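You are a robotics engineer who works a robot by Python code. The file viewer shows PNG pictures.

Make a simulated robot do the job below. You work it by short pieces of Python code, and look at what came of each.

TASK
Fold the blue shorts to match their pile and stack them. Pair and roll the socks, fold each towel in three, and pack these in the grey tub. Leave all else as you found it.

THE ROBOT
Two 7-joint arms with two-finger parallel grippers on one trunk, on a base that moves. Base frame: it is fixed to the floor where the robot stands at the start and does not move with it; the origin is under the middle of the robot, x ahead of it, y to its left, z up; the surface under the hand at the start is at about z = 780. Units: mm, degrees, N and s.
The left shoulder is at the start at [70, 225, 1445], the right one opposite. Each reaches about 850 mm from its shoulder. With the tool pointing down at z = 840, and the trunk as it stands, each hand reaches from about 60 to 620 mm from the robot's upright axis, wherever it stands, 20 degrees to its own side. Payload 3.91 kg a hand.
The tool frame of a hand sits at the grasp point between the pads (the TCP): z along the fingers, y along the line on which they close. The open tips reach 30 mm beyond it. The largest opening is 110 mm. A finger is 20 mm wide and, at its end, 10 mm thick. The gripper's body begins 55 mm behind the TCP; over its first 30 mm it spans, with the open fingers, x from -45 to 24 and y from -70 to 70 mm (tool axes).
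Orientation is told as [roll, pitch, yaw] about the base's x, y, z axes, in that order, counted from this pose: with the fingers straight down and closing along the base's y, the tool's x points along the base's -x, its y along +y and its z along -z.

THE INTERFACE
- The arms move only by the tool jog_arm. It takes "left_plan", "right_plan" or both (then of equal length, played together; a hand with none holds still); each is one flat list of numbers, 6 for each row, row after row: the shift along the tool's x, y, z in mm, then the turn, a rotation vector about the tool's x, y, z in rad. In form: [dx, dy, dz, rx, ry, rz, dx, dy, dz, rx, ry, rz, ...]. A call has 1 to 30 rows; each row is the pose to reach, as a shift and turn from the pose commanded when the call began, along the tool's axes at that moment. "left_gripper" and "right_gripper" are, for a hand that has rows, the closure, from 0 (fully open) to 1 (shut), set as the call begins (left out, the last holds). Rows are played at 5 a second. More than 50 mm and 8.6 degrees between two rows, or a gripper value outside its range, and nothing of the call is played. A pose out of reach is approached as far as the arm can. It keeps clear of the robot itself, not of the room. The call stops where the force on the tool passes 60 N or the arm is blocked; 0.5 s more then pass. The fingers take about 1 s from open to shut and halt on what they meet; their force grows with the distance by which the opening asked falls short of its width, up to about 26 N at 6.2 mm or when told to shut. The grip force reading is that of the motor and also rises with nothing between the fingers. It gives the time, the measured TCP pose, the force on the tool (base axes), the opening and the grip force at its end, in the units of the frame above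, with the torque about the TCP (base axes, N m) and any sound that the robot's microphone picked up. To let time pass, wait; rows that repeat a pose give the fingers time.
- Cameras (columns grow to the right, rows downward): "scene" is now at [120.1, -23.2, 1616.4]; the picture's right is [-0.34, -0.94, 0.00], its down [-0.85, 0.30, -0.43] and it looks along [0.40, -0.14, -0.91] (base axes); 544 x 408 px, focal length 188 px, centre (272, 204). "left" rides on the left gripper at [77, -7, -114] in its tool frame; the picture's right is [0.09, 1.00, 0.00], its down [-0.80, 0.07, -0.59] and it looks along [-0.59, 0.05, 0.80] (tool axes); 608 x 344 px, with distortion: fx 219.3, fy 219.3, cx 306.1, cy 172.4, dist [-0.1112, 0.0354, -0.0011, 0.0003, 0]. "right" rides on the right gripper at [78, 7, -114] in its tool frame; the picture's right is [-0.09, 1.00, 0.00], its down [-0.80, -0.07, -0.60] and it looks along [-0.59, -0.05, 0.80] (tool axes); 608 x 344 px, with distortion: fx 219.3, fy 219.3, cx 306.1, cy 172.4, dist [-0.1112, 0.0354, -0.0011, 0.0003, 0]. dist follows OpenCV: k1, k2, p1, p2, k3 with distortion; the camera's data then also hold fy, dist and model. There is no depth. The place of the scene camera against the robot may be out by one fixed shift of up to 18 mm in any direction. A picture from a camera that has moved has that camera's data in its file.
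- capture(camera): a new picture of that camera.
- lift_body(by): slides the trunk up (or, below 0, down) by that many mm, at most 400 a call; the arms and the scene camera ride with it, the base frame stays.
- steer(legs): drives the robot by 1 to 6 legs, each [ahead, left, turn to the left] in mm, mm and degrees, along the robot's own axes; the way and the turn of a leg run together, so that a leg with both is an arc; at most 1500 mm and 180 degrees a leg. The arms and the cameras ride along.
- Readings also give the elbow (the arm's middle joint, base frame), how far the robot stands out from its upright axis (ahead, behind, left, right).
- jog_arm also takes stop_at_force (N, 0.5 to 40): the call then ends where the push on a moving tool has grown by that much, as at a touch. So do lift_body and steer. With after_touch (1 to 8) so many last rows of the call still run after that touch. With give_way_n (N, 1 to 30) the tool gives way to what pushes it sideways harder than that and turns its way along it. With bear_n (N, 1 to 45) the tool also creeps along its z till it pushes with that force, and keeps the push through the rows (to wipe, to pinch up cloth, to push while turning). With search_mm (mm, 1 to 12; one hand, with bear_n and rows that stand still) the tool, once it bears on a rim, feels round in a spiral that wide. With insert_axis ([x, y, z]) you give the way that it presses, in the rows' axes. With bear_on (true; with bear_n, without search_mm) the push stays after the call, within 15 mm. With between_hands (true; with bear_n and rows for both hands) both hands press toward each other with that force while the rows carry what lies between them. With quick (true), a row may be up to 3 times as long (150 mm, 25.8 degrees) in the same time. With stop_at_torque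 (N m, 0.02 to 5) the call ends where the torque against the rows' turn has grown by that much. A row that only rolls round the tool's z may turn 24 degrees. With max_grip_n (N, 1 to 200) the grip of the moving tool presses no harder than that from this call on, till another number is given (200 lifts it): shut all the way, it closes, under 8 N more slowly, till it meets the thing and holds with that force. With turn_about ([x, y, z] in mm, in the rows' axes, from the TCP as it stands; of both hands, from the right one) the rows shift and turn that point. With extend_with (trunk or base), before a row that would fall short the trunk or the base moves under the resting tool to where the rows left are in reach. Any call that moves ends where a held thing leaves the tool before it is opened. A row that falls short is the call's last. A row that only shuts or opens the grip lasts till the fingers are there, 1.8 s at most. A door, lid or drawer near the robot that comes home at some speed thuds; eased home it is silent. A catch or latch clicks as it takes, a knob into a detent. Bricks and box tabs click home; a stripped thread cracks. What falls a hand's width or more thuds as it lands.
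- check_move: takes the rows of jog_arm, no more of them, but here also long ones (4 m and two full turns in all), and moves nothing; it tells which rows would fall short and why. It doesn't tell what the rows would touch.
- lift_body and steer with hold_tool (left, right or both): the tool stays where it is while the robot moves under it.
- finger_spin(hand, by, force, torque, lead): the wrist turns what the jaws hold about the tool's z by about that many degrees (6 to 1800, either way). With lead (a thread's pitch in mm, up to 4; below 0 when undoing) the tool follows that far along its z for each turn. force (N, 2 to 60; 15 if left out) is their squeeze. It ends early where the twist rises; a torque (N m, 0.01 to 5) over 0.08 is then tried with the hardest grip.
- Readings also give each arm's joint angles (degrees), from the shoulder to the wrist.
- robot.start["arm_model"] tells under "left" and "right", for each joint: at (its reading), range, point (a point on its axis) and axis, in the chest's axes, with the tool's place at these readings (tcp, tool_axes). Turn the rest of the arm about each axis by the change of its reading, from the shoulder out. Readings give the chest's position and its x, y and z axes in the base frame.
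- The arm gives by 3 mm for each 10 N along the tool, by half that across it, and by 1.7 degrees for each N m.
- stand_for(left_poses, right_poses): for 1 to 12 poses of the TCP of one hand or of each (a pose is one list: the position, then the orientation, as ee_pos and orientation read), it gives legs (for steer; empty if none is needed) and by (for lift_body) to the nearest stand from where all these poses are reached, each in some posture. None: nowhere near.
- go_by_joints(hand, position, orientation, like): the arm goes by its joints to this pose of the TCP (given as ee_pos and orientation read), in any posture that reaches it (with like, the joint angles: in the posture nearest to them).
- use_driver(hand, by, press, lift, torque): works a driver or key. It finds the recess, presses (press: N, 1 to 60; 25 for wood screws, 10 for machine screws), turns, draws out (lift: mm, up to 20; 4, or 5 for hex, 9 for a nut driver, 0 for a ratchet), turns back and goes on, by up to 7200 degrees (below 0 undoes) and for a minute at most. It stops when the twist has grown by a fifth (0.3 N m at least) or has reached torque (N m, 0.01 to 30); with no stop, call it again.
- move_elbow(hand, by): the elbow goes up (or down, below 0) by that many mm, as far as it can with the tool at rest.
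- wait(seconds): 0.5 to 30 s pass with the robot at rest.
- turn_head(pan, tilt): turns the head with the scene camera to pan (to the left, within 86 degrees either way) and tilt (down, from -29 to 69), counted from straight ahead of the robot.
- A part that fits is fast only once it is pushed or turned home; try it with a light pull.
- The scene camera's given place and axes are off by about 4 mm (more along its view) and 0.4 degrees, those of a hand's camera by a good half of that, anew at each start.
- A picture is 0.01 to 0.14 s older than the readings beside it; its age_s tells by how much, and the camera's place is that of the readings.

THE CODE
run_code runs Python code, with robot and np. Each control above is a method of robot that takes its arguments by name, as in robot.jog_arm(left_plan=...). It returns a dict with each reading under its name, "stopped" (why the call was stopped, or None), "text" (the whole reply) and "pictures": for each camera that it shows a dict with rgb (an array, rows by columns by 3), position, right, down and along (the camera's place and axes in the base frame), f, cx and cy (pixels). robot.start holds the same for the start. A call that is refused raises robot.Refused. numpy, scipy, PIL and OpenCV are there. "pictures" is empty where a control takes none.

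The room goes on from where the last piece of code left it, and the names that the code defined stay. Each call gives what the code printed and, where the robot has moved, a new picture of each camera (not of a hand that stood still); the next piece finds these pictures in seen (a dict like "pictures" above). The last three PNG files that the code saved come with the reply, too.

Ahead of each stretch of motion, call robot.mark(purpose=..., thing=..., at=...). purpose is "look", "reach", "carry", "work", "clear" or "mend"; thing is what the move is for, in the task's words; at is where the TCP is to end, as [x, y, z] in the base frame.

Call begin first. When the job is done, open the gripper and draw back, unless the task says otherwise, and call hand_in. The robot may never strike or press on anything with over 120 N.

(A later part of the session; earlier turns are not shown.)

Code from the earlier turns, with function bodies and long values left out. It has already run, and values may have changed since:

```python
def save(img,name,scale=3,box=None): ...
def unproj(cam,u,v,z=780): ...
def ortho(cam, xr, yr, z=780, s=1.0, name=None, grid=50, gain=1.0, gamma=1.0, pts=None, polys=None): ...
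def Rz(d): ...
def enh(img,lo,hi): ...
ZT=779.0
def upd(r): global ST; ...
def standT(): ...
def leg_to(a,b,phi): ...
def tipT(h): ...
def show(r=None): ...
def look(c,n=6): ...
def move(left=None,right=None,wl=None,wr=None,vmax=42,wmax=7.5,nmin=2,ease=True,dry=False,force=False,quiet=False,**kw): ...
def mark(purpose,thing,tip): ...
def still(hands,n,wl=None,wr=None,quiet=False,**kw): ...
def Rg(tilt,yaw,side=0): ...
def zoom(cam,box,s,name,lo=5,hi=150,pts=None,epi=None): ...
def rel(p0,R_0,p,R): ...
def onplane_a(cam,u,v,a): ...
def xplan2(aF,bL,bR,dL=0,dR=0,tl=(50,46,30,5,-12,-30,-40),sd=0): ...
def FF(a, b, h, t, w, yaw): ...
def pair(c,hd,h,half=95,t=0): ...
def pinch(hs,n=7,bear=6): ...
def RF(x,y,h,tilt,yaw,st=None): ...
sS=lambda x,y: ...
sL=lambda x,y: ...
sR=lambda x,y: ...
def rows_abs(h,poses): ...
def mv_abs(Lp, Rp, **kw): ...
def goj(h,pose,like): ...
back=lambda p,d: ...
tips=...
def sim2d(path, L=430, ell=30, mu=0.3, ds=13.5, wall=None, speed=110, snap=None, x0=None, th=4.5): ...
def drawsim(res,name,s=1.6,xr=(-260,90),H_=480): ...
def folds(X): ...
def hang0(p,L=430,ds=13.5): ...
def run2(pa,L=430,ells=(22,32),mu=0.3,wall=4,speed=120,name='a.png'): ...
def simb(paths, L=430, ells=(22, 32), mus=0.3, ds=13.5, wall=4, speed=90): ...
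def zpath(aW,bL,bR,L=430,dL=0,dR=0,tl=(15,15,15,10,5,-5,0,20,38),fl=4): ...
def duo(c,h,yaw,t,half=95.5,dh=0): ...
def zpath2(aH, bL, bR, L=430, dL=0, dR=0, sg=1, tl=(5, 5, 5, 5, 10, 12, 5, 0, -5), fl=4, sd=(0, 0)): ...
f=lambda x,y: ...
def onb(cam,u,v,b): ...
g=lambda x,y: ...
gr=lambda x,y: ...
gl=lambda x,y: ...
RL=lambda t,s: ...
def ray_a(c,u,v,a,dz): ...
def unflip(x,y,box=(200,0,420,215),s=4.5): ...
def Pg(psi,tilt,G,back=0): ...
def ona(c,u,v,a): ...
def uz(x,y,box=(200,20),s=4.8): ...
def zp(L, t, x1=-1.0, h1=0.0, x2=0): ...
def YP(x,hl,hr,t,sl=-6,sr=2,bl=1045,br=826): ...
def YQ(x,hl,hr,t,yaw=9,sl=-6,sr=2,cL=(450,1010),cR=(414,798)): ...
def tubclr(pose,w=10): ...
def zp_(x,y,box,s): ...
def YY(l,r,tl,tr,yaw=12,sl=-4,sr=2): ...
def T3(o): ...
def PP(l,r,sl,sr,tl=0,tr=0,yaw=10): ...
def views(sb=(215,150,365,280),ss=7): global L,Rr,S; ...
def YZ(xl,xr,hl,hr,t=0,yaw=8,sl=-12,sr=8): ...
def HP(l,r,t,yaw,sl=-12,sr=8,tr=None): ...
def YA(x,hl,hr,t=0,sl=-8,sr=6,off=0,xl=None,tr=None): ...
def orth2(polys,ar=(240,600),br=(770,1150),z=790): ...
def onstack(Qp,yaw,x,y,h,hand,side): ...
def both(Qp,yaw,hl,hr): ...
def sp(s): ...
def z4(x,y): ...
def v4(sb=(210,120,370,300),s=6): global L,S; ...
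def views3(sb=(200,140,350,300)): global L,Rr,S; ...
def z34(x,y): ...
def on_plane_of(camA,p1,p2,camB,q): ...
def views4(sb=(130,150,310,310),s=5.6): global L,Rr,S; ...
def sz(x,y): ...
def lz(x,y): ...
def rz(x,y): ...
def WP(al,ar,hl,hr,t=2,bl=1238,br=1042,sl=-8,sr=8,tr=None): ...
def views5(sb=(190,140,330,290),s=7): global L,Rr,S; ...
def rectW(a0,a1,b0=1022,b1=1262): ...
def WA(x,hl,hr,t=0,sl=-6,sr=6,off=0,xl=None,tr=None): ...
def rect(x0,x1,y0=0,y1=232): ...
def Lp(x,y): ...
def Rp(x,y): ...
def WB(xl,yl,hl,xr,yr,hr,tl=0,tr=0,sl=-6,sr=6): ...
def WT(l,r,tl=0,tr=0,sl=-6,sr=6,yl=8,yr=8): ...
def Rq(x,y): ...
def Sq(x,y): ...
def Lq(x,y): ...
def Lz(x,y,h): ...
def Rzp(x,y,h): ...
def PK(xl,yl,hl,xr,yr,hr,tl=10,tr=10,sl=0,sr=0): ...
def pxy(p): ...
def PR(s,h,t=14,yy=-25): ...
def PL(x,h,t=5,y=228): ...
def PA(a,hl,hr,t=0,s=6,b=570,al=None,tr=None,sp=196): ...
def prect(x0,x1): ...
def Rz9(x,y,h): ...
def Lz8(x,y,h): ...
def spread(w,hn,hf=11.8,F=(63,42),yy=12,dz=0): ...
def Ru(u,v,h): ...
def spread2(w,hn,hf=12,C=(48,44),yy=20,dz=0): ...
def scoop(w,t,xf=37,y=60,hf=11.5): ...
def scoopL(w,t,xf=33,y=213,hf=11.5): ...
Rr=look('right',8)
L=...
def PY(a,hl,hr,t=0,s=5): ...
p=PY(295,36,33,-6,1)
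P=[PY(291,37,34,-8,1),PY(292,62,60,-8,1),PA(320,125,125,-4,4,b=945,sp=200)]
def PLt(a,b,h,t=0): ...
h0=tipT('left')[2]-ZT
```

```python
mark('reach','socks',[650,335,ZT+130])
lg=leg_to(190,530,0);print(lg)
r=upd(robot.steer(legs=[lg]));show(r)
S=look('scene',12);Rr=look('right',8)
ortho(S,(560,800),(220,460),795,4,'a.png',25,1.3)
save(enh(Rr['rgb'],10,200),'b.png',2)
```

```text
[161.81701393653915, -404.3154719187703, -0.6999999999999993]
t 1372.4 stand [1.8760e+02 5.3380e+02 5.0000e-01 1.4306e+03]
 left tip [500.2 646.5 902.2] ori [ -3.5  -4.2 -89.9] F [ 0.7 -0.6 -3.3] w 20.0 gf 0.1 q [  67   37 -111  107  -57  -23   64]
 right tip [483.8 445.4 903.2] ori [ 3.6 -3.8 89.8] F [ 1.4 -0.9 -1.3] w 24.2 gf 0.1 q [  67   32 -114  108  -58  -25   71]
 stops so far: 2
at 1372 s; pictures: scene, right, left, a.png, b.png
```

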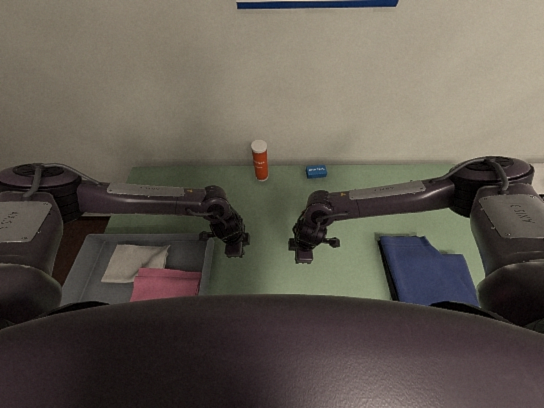

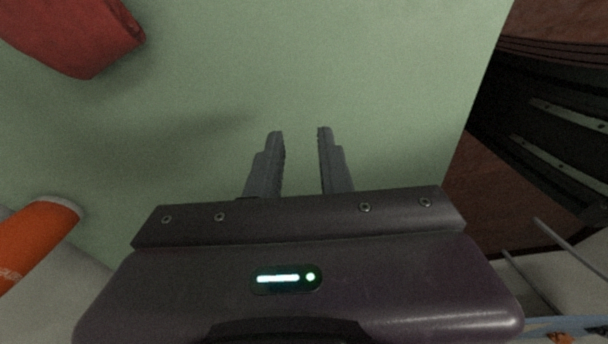

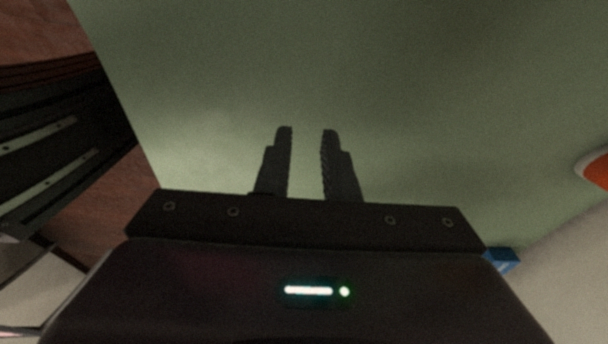

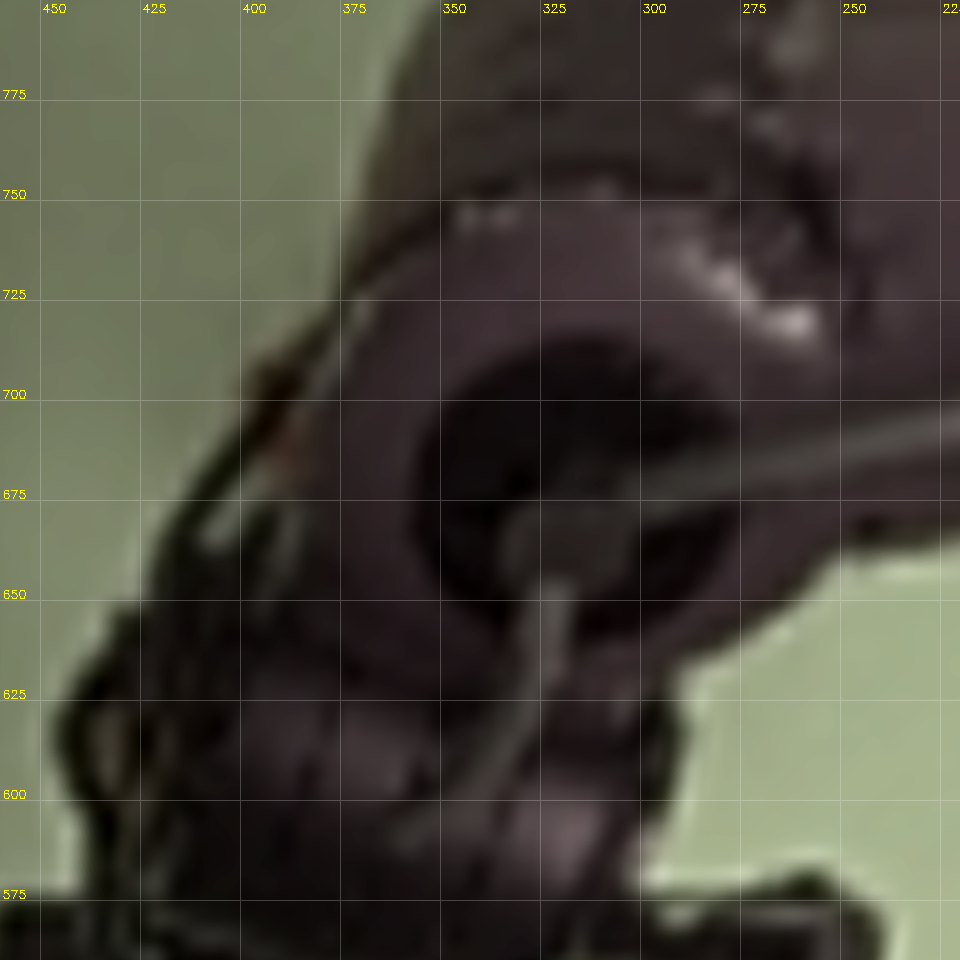

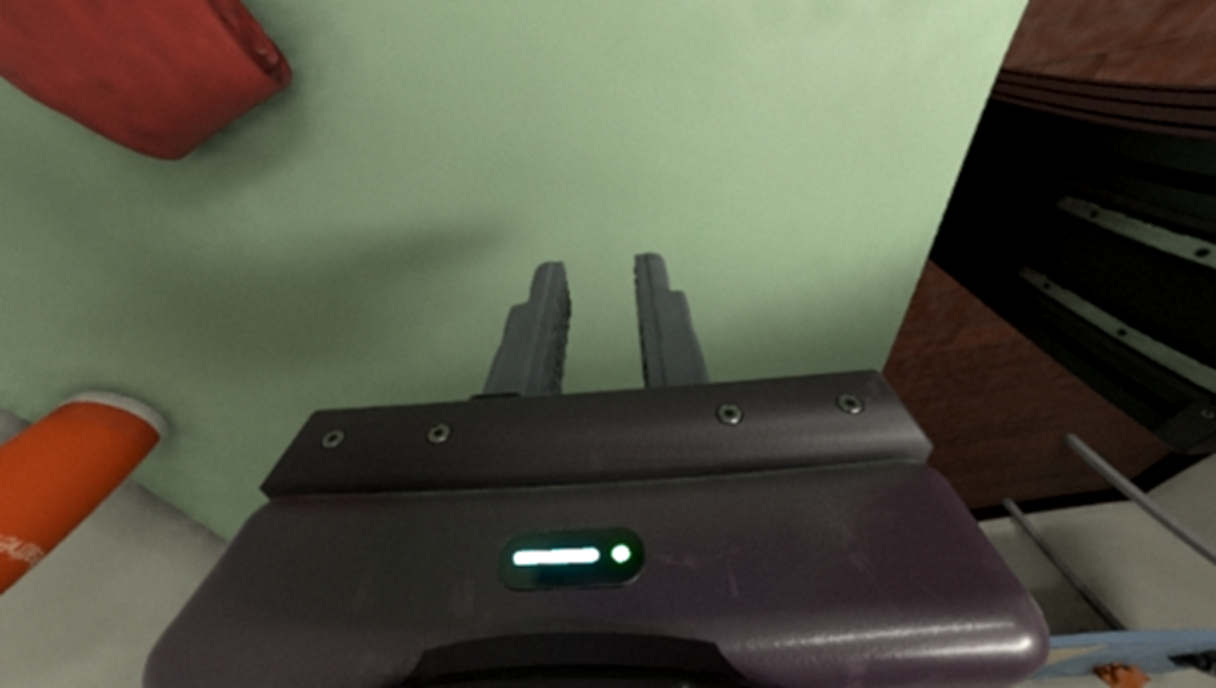

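```python
p=([655,332,ZT+105],Rg(0,22,0))
print(move(right=[p],dry=True))
mark('reach','socks',[668,337,ZT+8])
r=move(right=[p],wr=110,vmax=36,wmax=8)
S=look('scene',12);Rr=look('right',10)
zoom(Rr,(170,10,440,200),4,'b.png',10,170)
ortho(Rr,(570,790),(230,450),800,4,'a.png',25,1.5)
zoom(S,(290,180,370,250),12,'c.png',10,190)
```

```text
rows 11 every row is in reach
True
t 1374.9 stand [1.8760e+02 5.3380e+02 5.0000e-01 1.4304e+03]
 left tip [499.8 646.9 902.3] ori [ -3.5  -4.2 -89.9] F [ 0.3  0.5 -2.9] w 20.0 gf 0.1 q [  67   37 -112  107  -57  -23   64]
 right tip [654.1 332.4 883.8] ori [ 0.2 -0.1 22.2] F [ 1.3  0.7 -0.7] w 109.6 gf 0.0 q [  64   38 -100   80  -60  -15  108]
 right joints allow a turn about the tool's z of: [70.0, -300.0] | stops so far: 2
at 1375 s; pictures: scene, right, b.png, a.png, c.png
```

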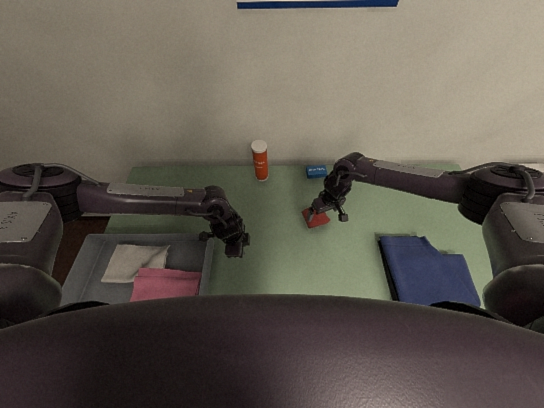

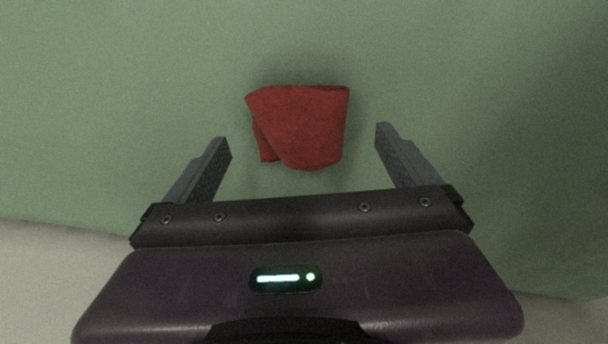

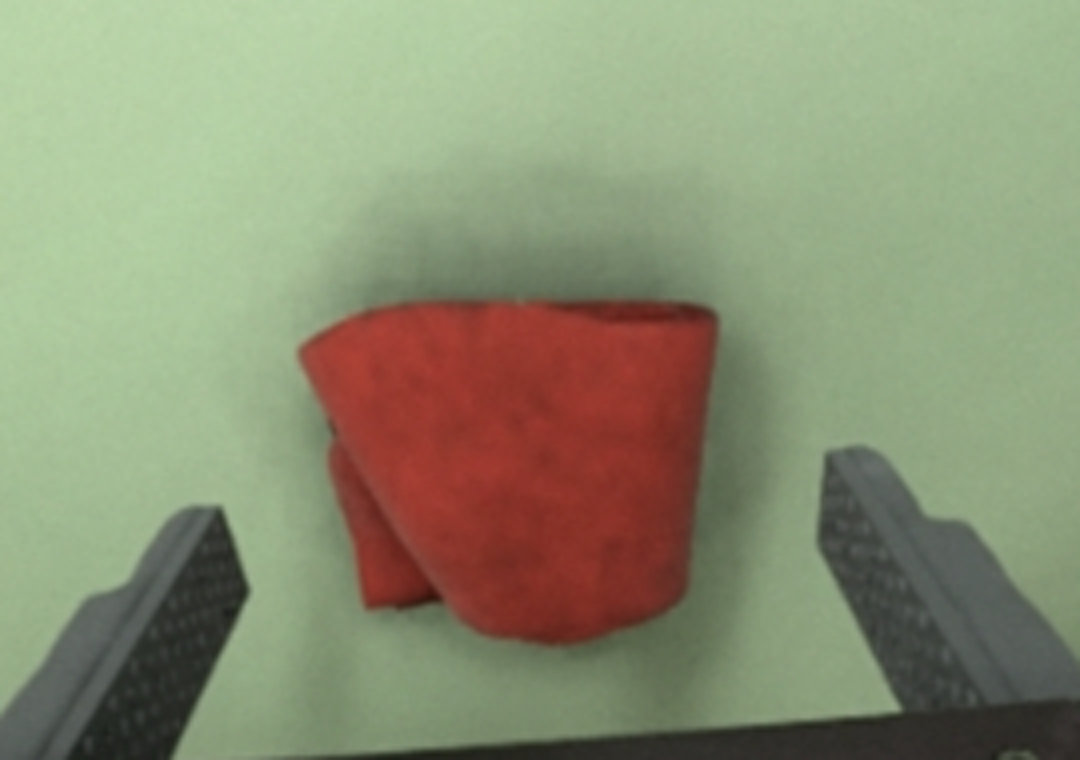

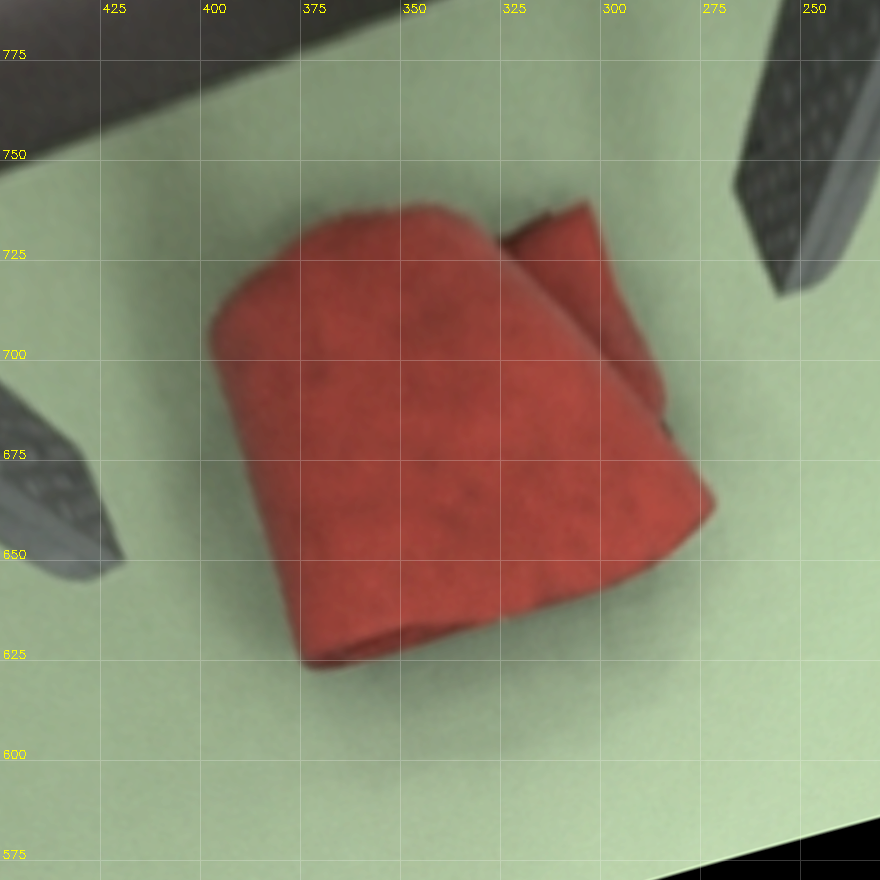

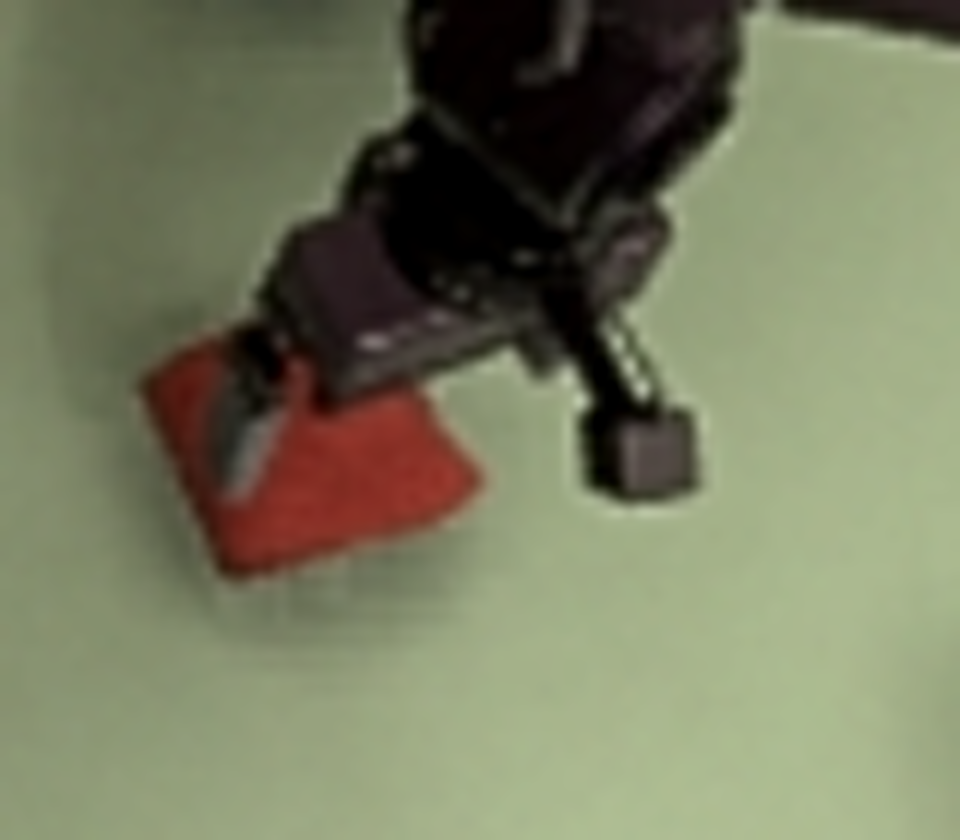

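```python
su=np.array([0.96,0.28]);sv=np.array([-0.28,0.96])
def PS(u,v,h,t=0):
    q=u*su+v*sv;return ([q[0],q[1],ZT+h],Rz(16.3)@Rg(t,0,0))
print(move(right=[PS(764,131.5,3,4)],dry=True))
r=move(right=[PS(762,131.5,42,4)],vmax=24)
Rr=look('right',10)
q=PS(764,131.5,3,4)
zoom(Rr,(170,10,440,200),4,'b.png',10,170,pts=tips((np.array(q[0]),q[1]),110))
```

```text
rows 4 every row is in reach
True
t 1376.2 stand [1.8760e+02 5.3380e+02 5.0000e-01 1.4304e+03]
 left tip [499.8 647.1 902.2] ori [ -3.5  -4.2 -89.9] F [ 0.   1.4 -2.3] w 20.0 gf 0.1 q [  67   37 -112  107  -57  -23   64]
 right tip [696.  339.7 821.7] ori [-0.3 -4.1 16.3] F [ 1.8 -0.5  1. ] w 109.6 gf 0.1 q [  59   28 -102   61  -50  -13  105]
 right joints allow a turn about the tool's z of: [210.0, -300.0] | stops so far: 2
at 1376 s; pictures: scene, right, b.png
```

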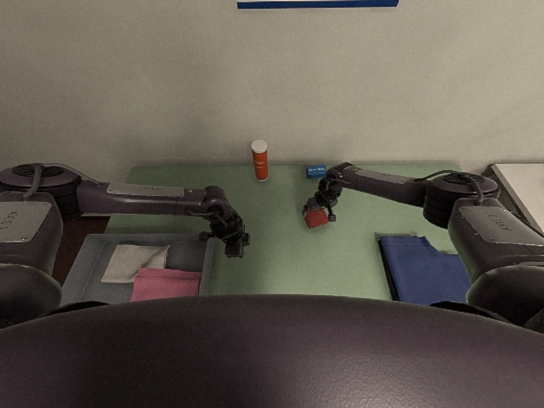

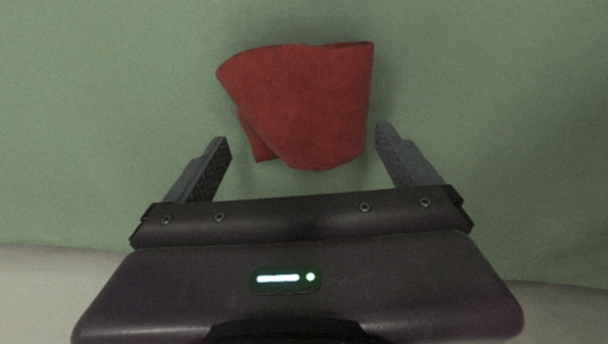

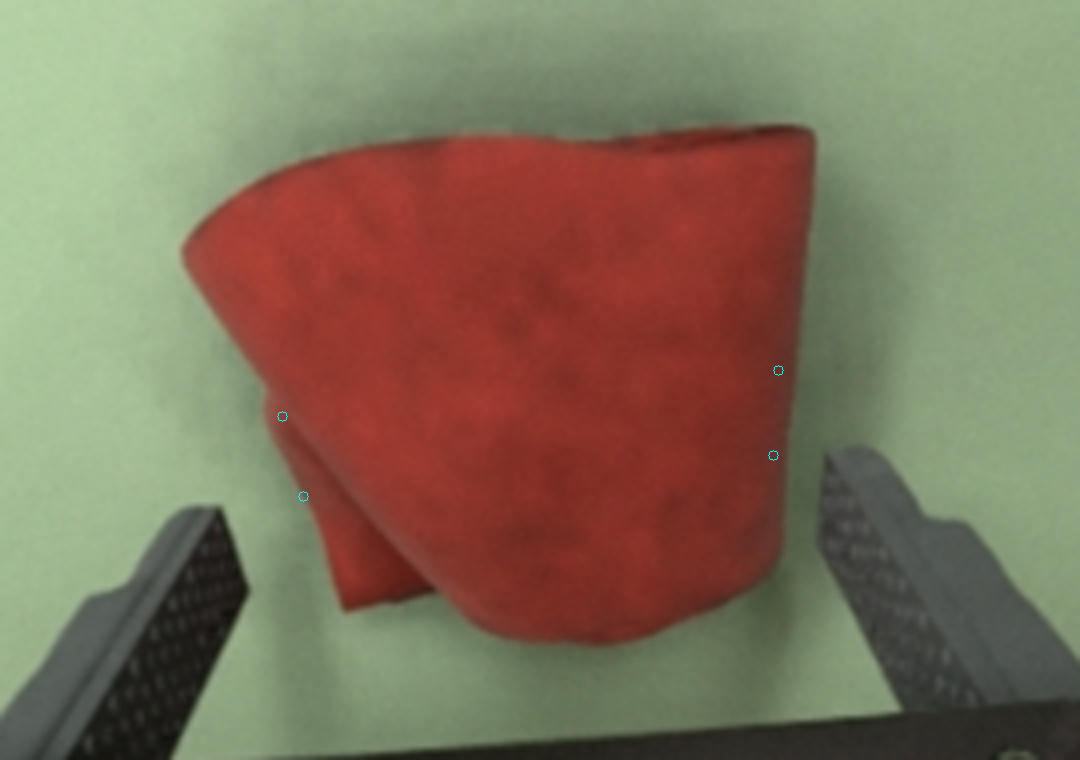

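```python
print(standT(), tipT('right'), tipT('left'))
Rr=look('right',4)
from PIL import Image
Image.fromarray(np.clip(Rr['rgb'],0,255).astype(np.uint8)).resize((1216,688),Image.LANCZOS).save('a.png')
```

```text
(np.float64(187.559310554534), np.float64(533.838510248472), 0.5, 1430.4) [695.97314027 339.71904323 821.67718669] [499.80683322 647.0733791  902.23637146]
at 1376 s; pictures: a.png
```

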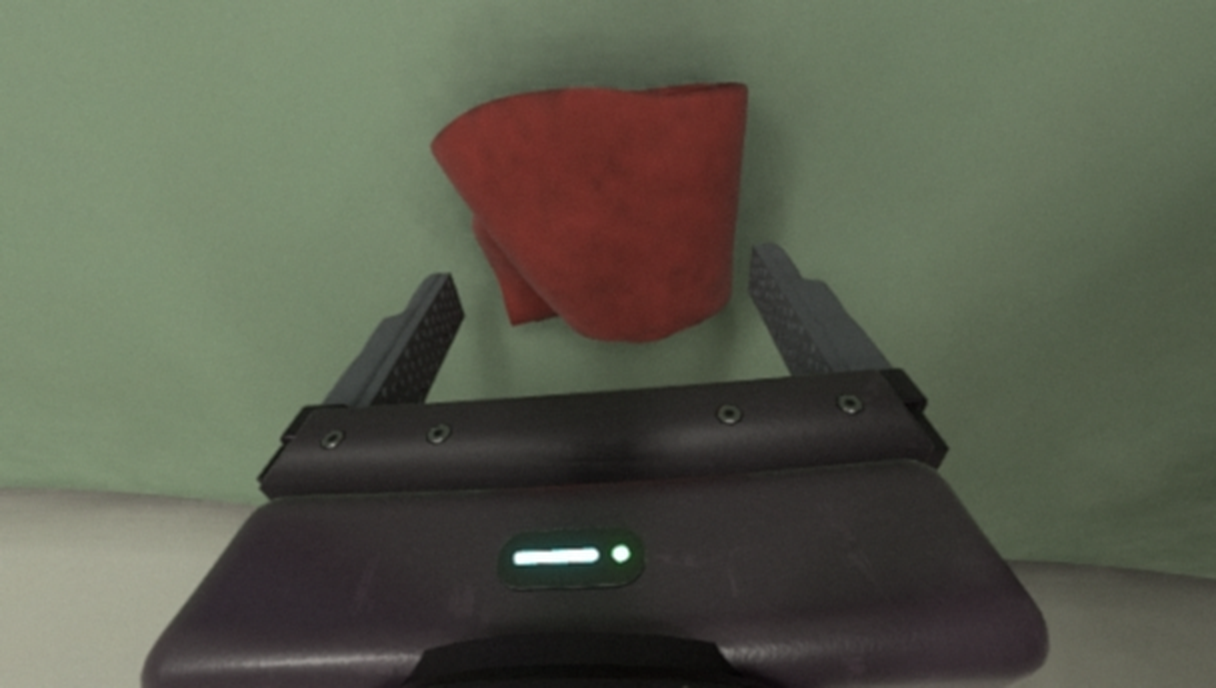

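```python
p=PS(766,131,3,4)
print(p)
tp=tips((np.array(p[0]),p[1]),110)
print(tp)
try:
    zoom(Rr,(190,20,410,190),5,'a.png',5,150,pts=tp)
except Exception as e:
    print('err',e)
S=look('scene',4)
Image.fromarray(np.clip(S['rgb'],0,255).astype(np.uint8)).resize((1088,816),Image.LANCZOS).save('b.png')
print(move(right=[p],dry=True))
```

```text
([np.float64(698.6800000000001), np.float64(340.24), 782.0], array([[-0.95746725, -0.28066671,  0.06695263],
       [-0.27998302,  0.95980529,  0.01957832],
       [-0.06975647,  0.        , -0.99756405]]))
[array([723.69134154, 290.25053913, 782.69756474]), array([704.54199645, 284.65087875, 781.30243526]), array([692.81800355, 395.82912125, 782.69756474]), array([673.66865846, 390.22946087, 781.30243526])]
rows 2 every row is in reach
True
at 1376 s; pictures: scene, a.png, b.png
```

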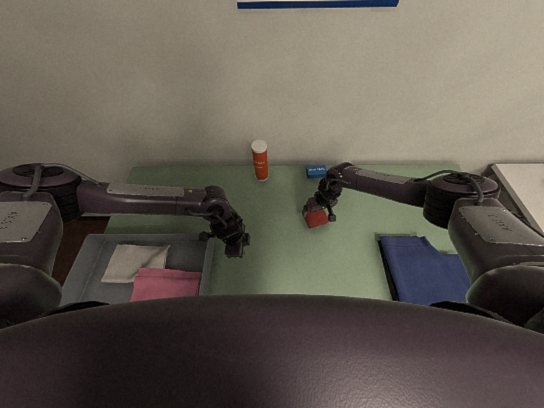

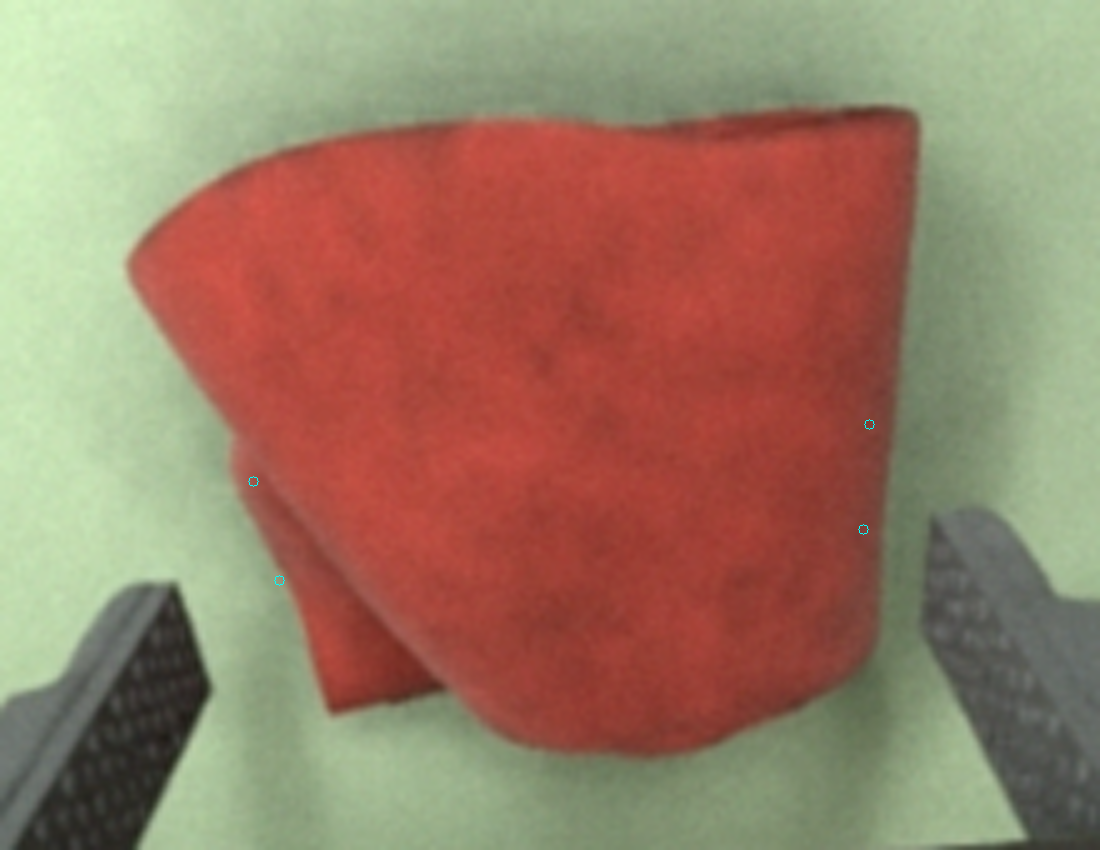

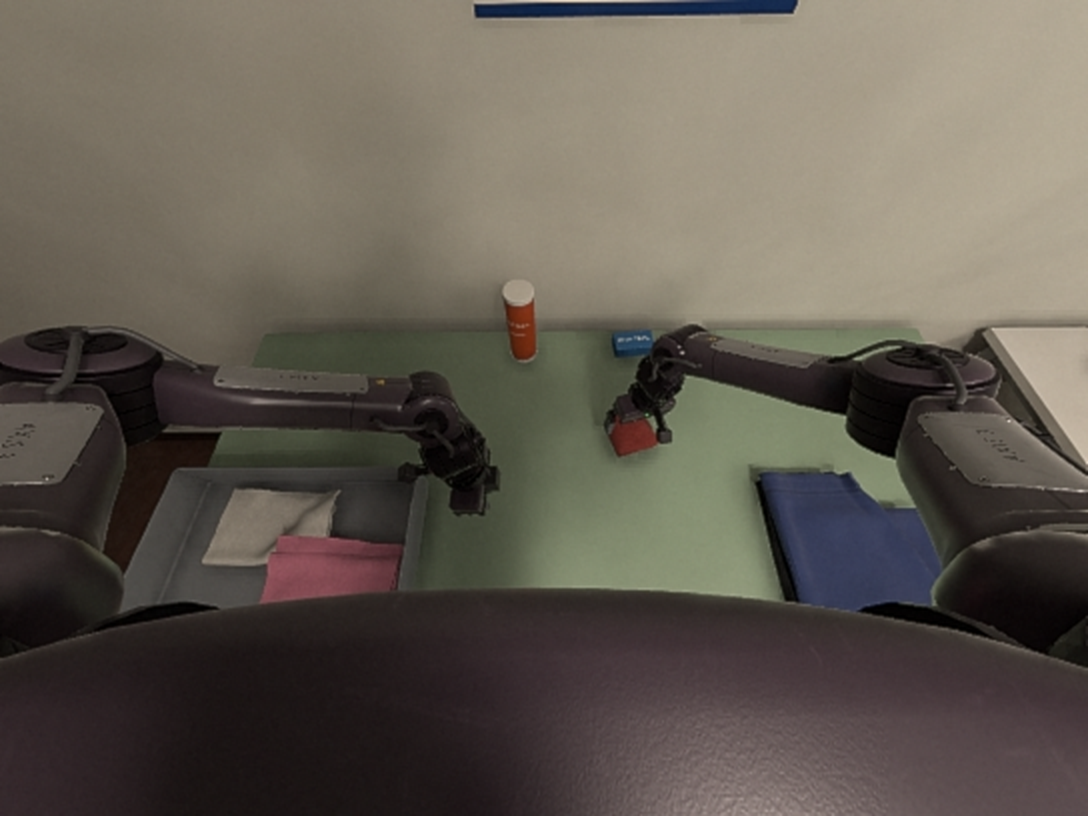

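```python
p=PS(766,131,2,4)
mark('reach','rolled red socks',p[0])
r=move(right=[PS(765,131,22,4),p],wr=110,vmax=14,stop_at_force=7)
Rr=look('right',4)
zoom(Rr,(190,20,410,190),5,'a.png',5,150)
print(tipT('right'))
```

```text
t 1378.2 stand [1.8760e+02 5.3380e+02 5.0000e-01 1.4304e+03]
 left tip [499.8 647.3 902.2] ori [ -3.5  -4.2 -89.9] F [ 0.2  1.3 -2.3] w 20.0 gf 0.1 q [  67   37 -112  107  -57  -23   64]
 right tip [698.7 340.1 780.7] ori [ 0.1 -3.7 16.3] F [2.4 0.4 0.1] w 109.6 gf 0.1 q [  55   22 -102   48  -46   -9  101]
 right joints allow a turn about the tool's z of: [210.0, -300.0] | stops so far: 2
[698.66869928 340.05823766 780.66257705]
at 1379 s; pictures: scene, right, a.png
```

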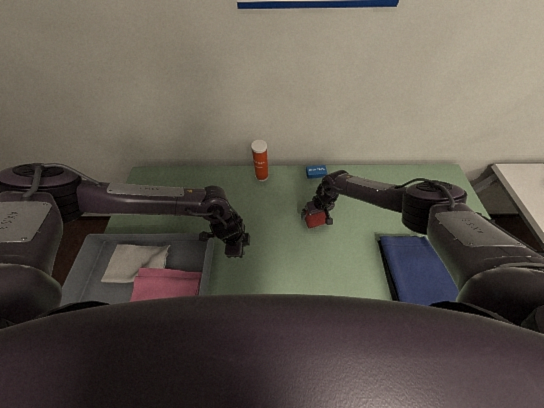

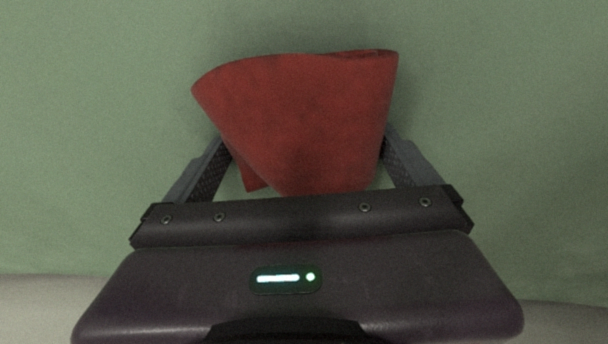

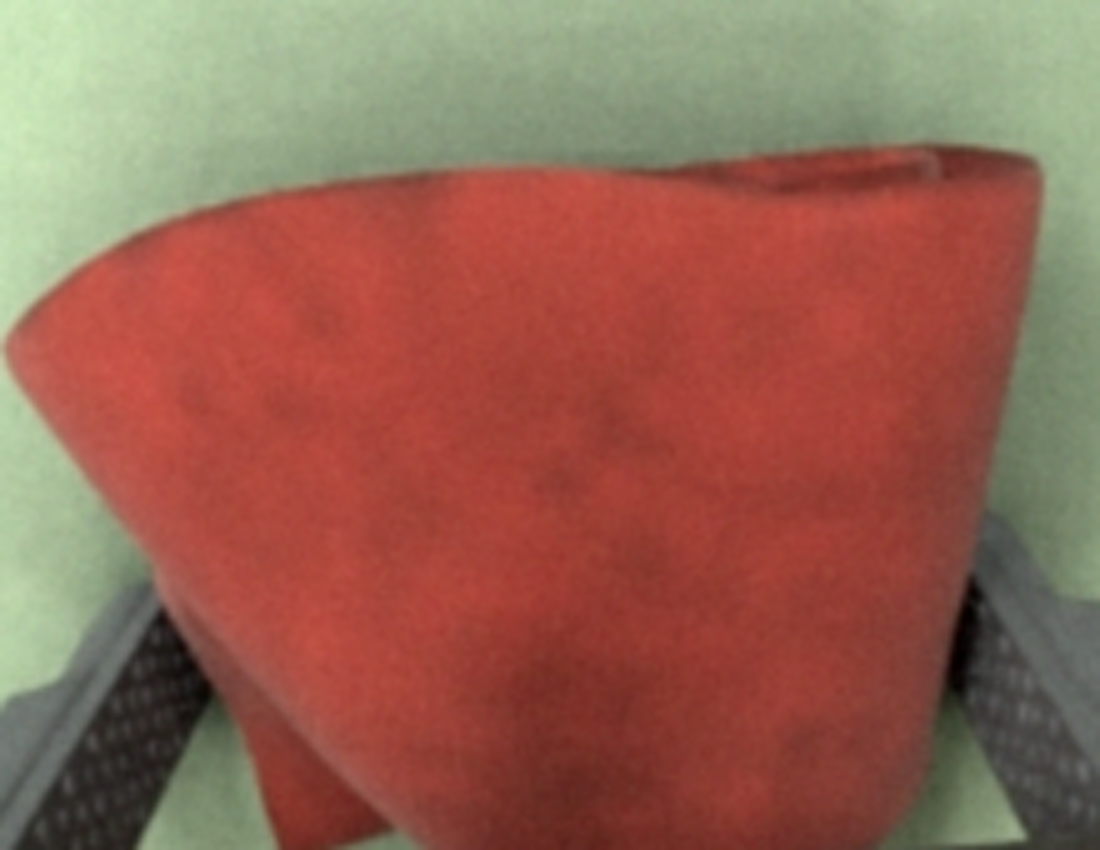

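```python
mark('reach','rolled red socks',tipT('right'))
r=still(['right'],5,wr=72,max_grip_n=7)
Rr=look('right',4); L=look('left',4); S=look('scene',4)
zoom(Rr,(170,10,430,210),4,'a.png',5,150)
zoom(S,(290,190,345,240),16,'b.png',5,150)
Image.fromarray(np.clip(L['rgb'],0,255).astype(np.uint8)).resize((1216,688),Image.LANCZOS).save('c.png')
```

```text
t 1382.6 stand [1.8760e+02 5.3380e+02 5.0000e-01 1.4304e+03]
 left tip [499.8 647.2 902.2] ori [ -3.5  -4.2 -89.9] F [ 0.2  1.2 -2.5] w 20.0 gf 0.1 q [  67   37 -112  107  -57  -23   64]
 right tip [698.9 340.2 780.6] ori [ 0.  -3.9 16.2] F [ 2.9  0.3 -1.5] w 71.3 gf 0.6 q [  55   22 -102   48  -46   -9  101]
 right joints allow a turn about the tool's z of: [210.0, -300.0] | stops so far: 2
at 1383 s; pictures: scene, right, a.png, b.png, c.png
```

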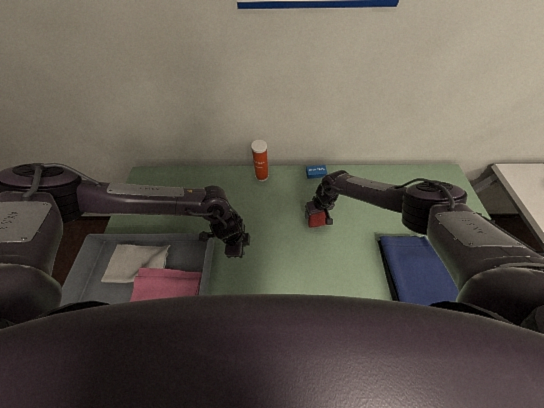

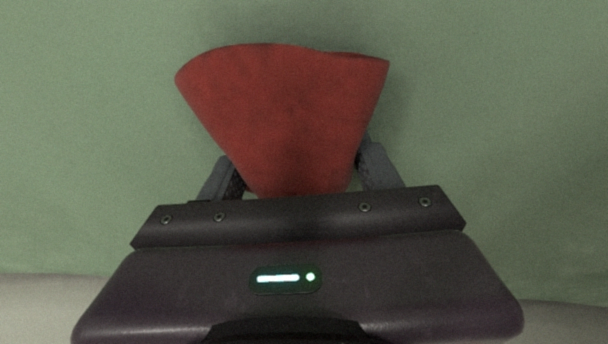

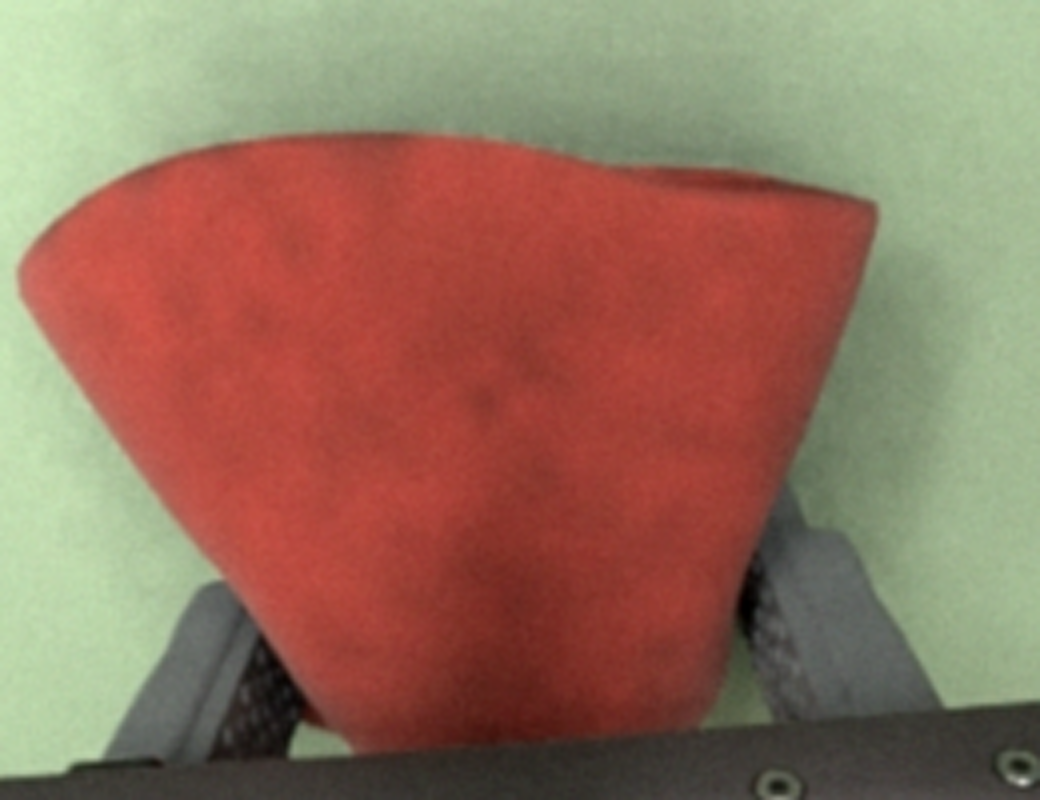

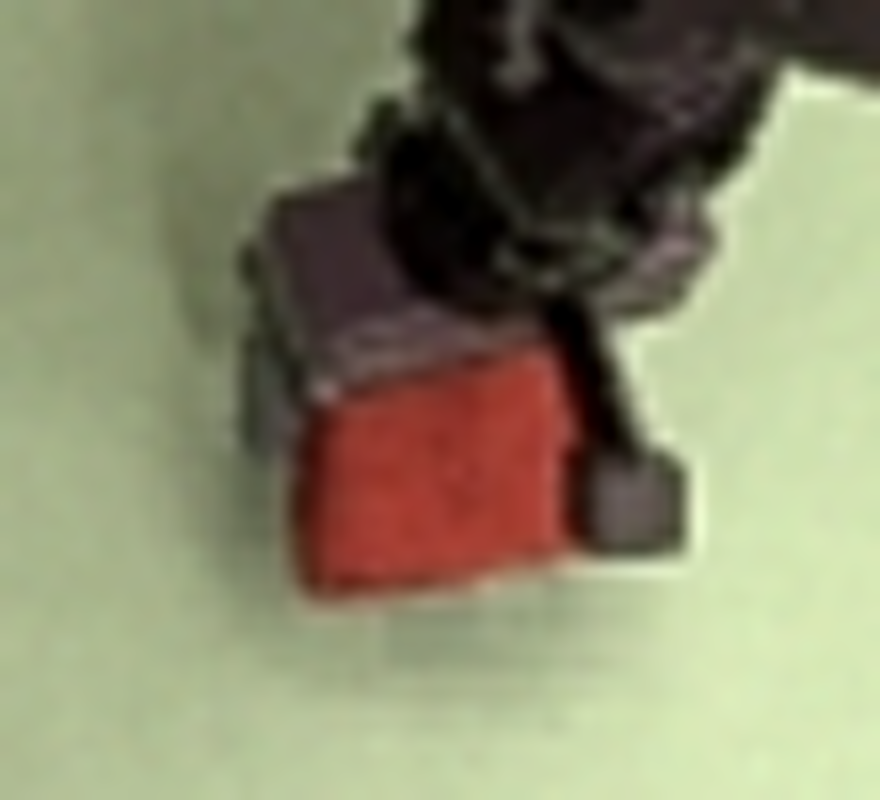

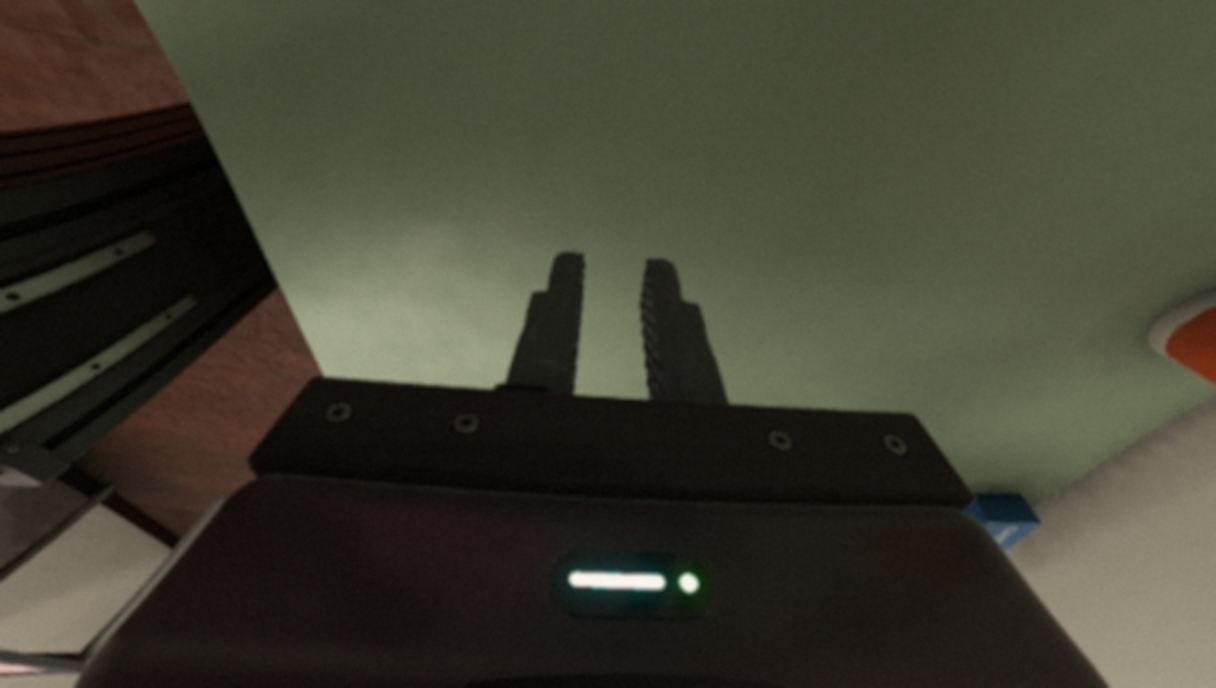

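```python
r=still(['right'],3,wr=57,max_grip_n=7)
Rr=look('right',4); S=look('scene',4)
zoom(Rr,(170,10,430,210),4,'a.png',5,150)
zoom(S,(290,190,345,240),16,'b.png',5,150)
```

```text
t 1385.0 stand [1.8760e+02 5.3380e+02 5.0000e-01 1.4304e+03]
 left tip [499.7 647.1 902.2] ori [ -3.5  -4.2 -89.9] F [ 0.2  1.2 -2.4] w 20.0 gf 0.0 q [  67   37 -112  107  -57  -23   64]
 right tip [698.8 340.  780.6] ori [-0.  -3.7 16.2] F [ 2.   0.7 -1.6] w 57.9 gf 0.3 q [  55   22 -102   48  -46   -9  101]
 right joints allow a turn about the tool's z of: [210.0, -300.0] | stops so far: 2
at 1385 s; pictures: scene, right, a.png, b.png
```

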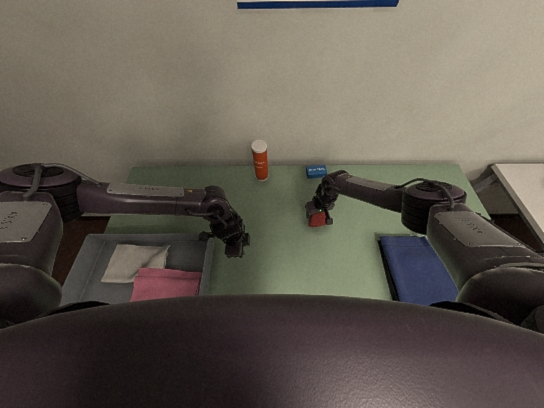

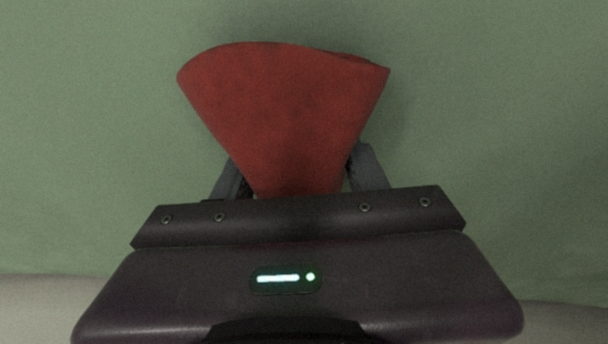

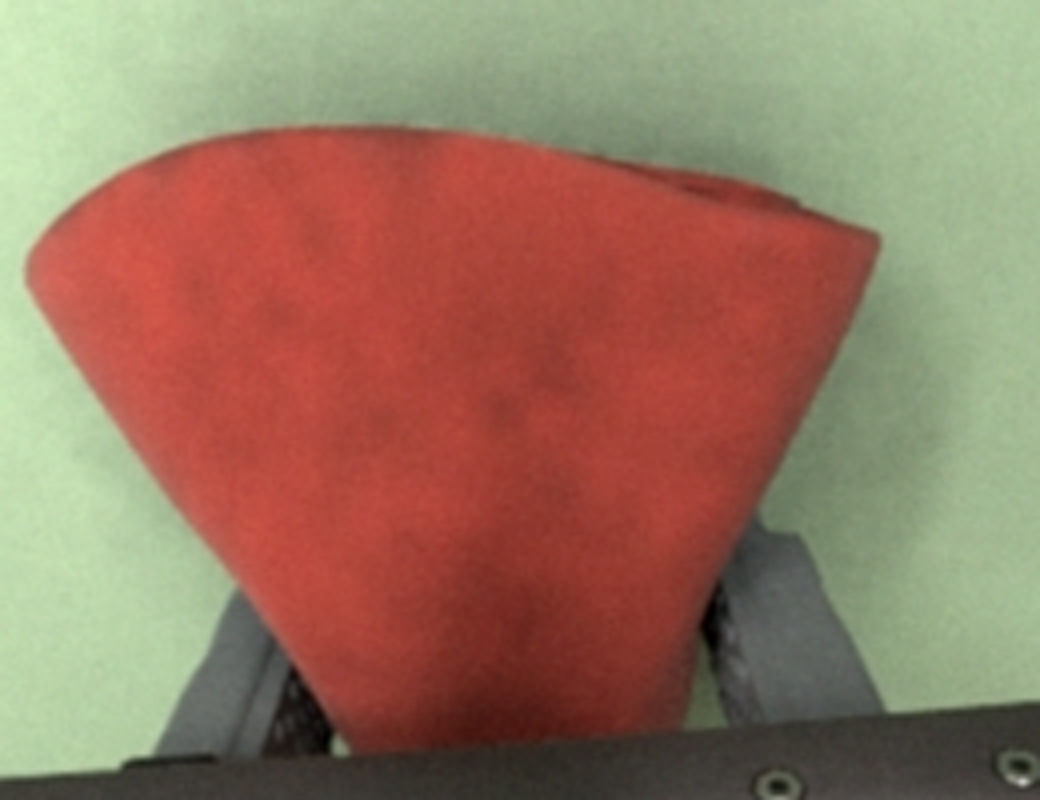

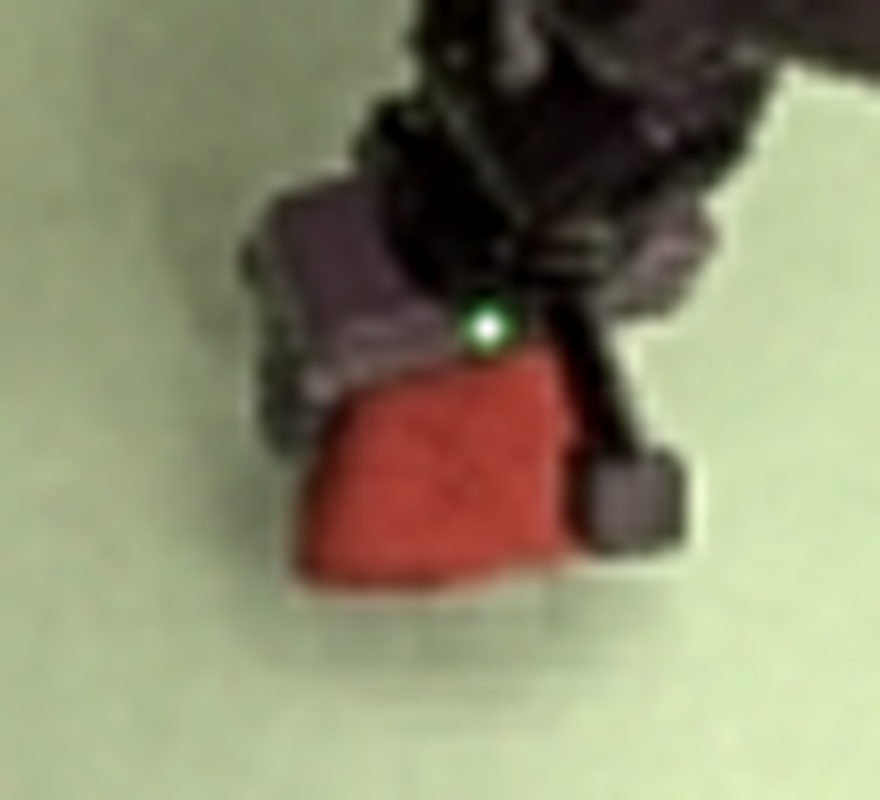

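```python
su=np.array([0.96,0.28]); sv=np.array([-0.28,0.96])
def uvh(P): 
    P=np.array(P); return np.round([P[:2]@su,P[:2]@sv,P[2]-779],1)
for nm,obs in (('near-left',[(Rr,390,70),(S,308.7,226.2)]),('near-right',[(Rr,177,78),(S,327,224)]),('near-mid',[(Rr,300,45),(S,316,226.5)])):
    res=T3(obs); print(nm,res)
    try: print(uvh(res[0] if isinstance(res,tuple) else res))
    except Exception as e: print(e)
for z in (790,800,810,820,830,840):
    print(z-779,[uvh(unproj(Rr,u,v,z)) for u,v in ((390,70),(177,78),(260,42))])
```

```text
[630. 373.  28.] [array([-0.1, -6.7]), array([-0.2, -0.7])]
near-left None
too many indices for array: array is 0-dimensional, but 1 were indexed
[616. 310. 108.] [array([ 12.4, -70.5]), array([ 0.3, -2.3])]
near-right None
too many indices for array: array is 0-dimensional, but 1 were indexed
[637. 329.  -7.] [array([1.7, 3.1]), array([0.3, 0.3])]
near-mid None
too many indices for array: array is 0-dimensional, but 1 were indexed
11 [array([716.9, 188.2,  11. ]), array([708.1,  61.9,  11. ]), array([695.6, 115.8,  11. ])]
21 [array([714.1, 184.6,  21. ]), array([705.9,  67.8,  21. ]), array([694.3, 117.7,  21. ])]
31 [array([711.3, 181. ,  31. ]), array([703.8,  73.8,  31. ]), array([693.1, 119.5,  31. ])]
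41 [array([708.4, 177.4,  41. ]), array([701.6,  79.7,  41. ]), array([691.9, 121.4,  41. ])]
51 [array([705.6, 173.9,  51. ]), array([699.4,  85.6,  51. ]), array([690.7, 123.3,  51. ])]
61 [array([702.8, 170.3,  61. ]), array([697.3,  91.5,  61. ]), array([689.5, 125.1,  61. ])]
at 1385 s; pictures: none, as the robot has not moved
```

```python
r=still(['right'],3,wr=44,max_grip_n=7)
Rr=look('right',4); S=look('scene',4)
zoom(Rr,(170,10,430,210),4,'a.png',5,150)
zoom(S,(290,190,345,240),16,'b.png',5,150)
```

```text
t 1386.9 stand [1.8760e+02 5.3380e+02 5.0000e-01 1.4304e+03]
 left tip [499.8 647.2 902.2] ori [ -3.5  -4.2 -89.9] F [ 0.2  1.2 -2.5] w 20.0 gf 0.1 q [  67   37 -112  107  -57  -23   64]
 right tip [698.6 339.7 781. ] ori [-0.1 -3.8 16.2] F [ 1.9  0.6 -1.4] w 42.5 gf 0.9 q [  55   22 -102   48  -46  -10  101]
 right joints allow a turn about the tool's z of: [210.0, -300.0] | stops so far: 2
at 1390 s; pictures: scene, right, a.png, b.png
```

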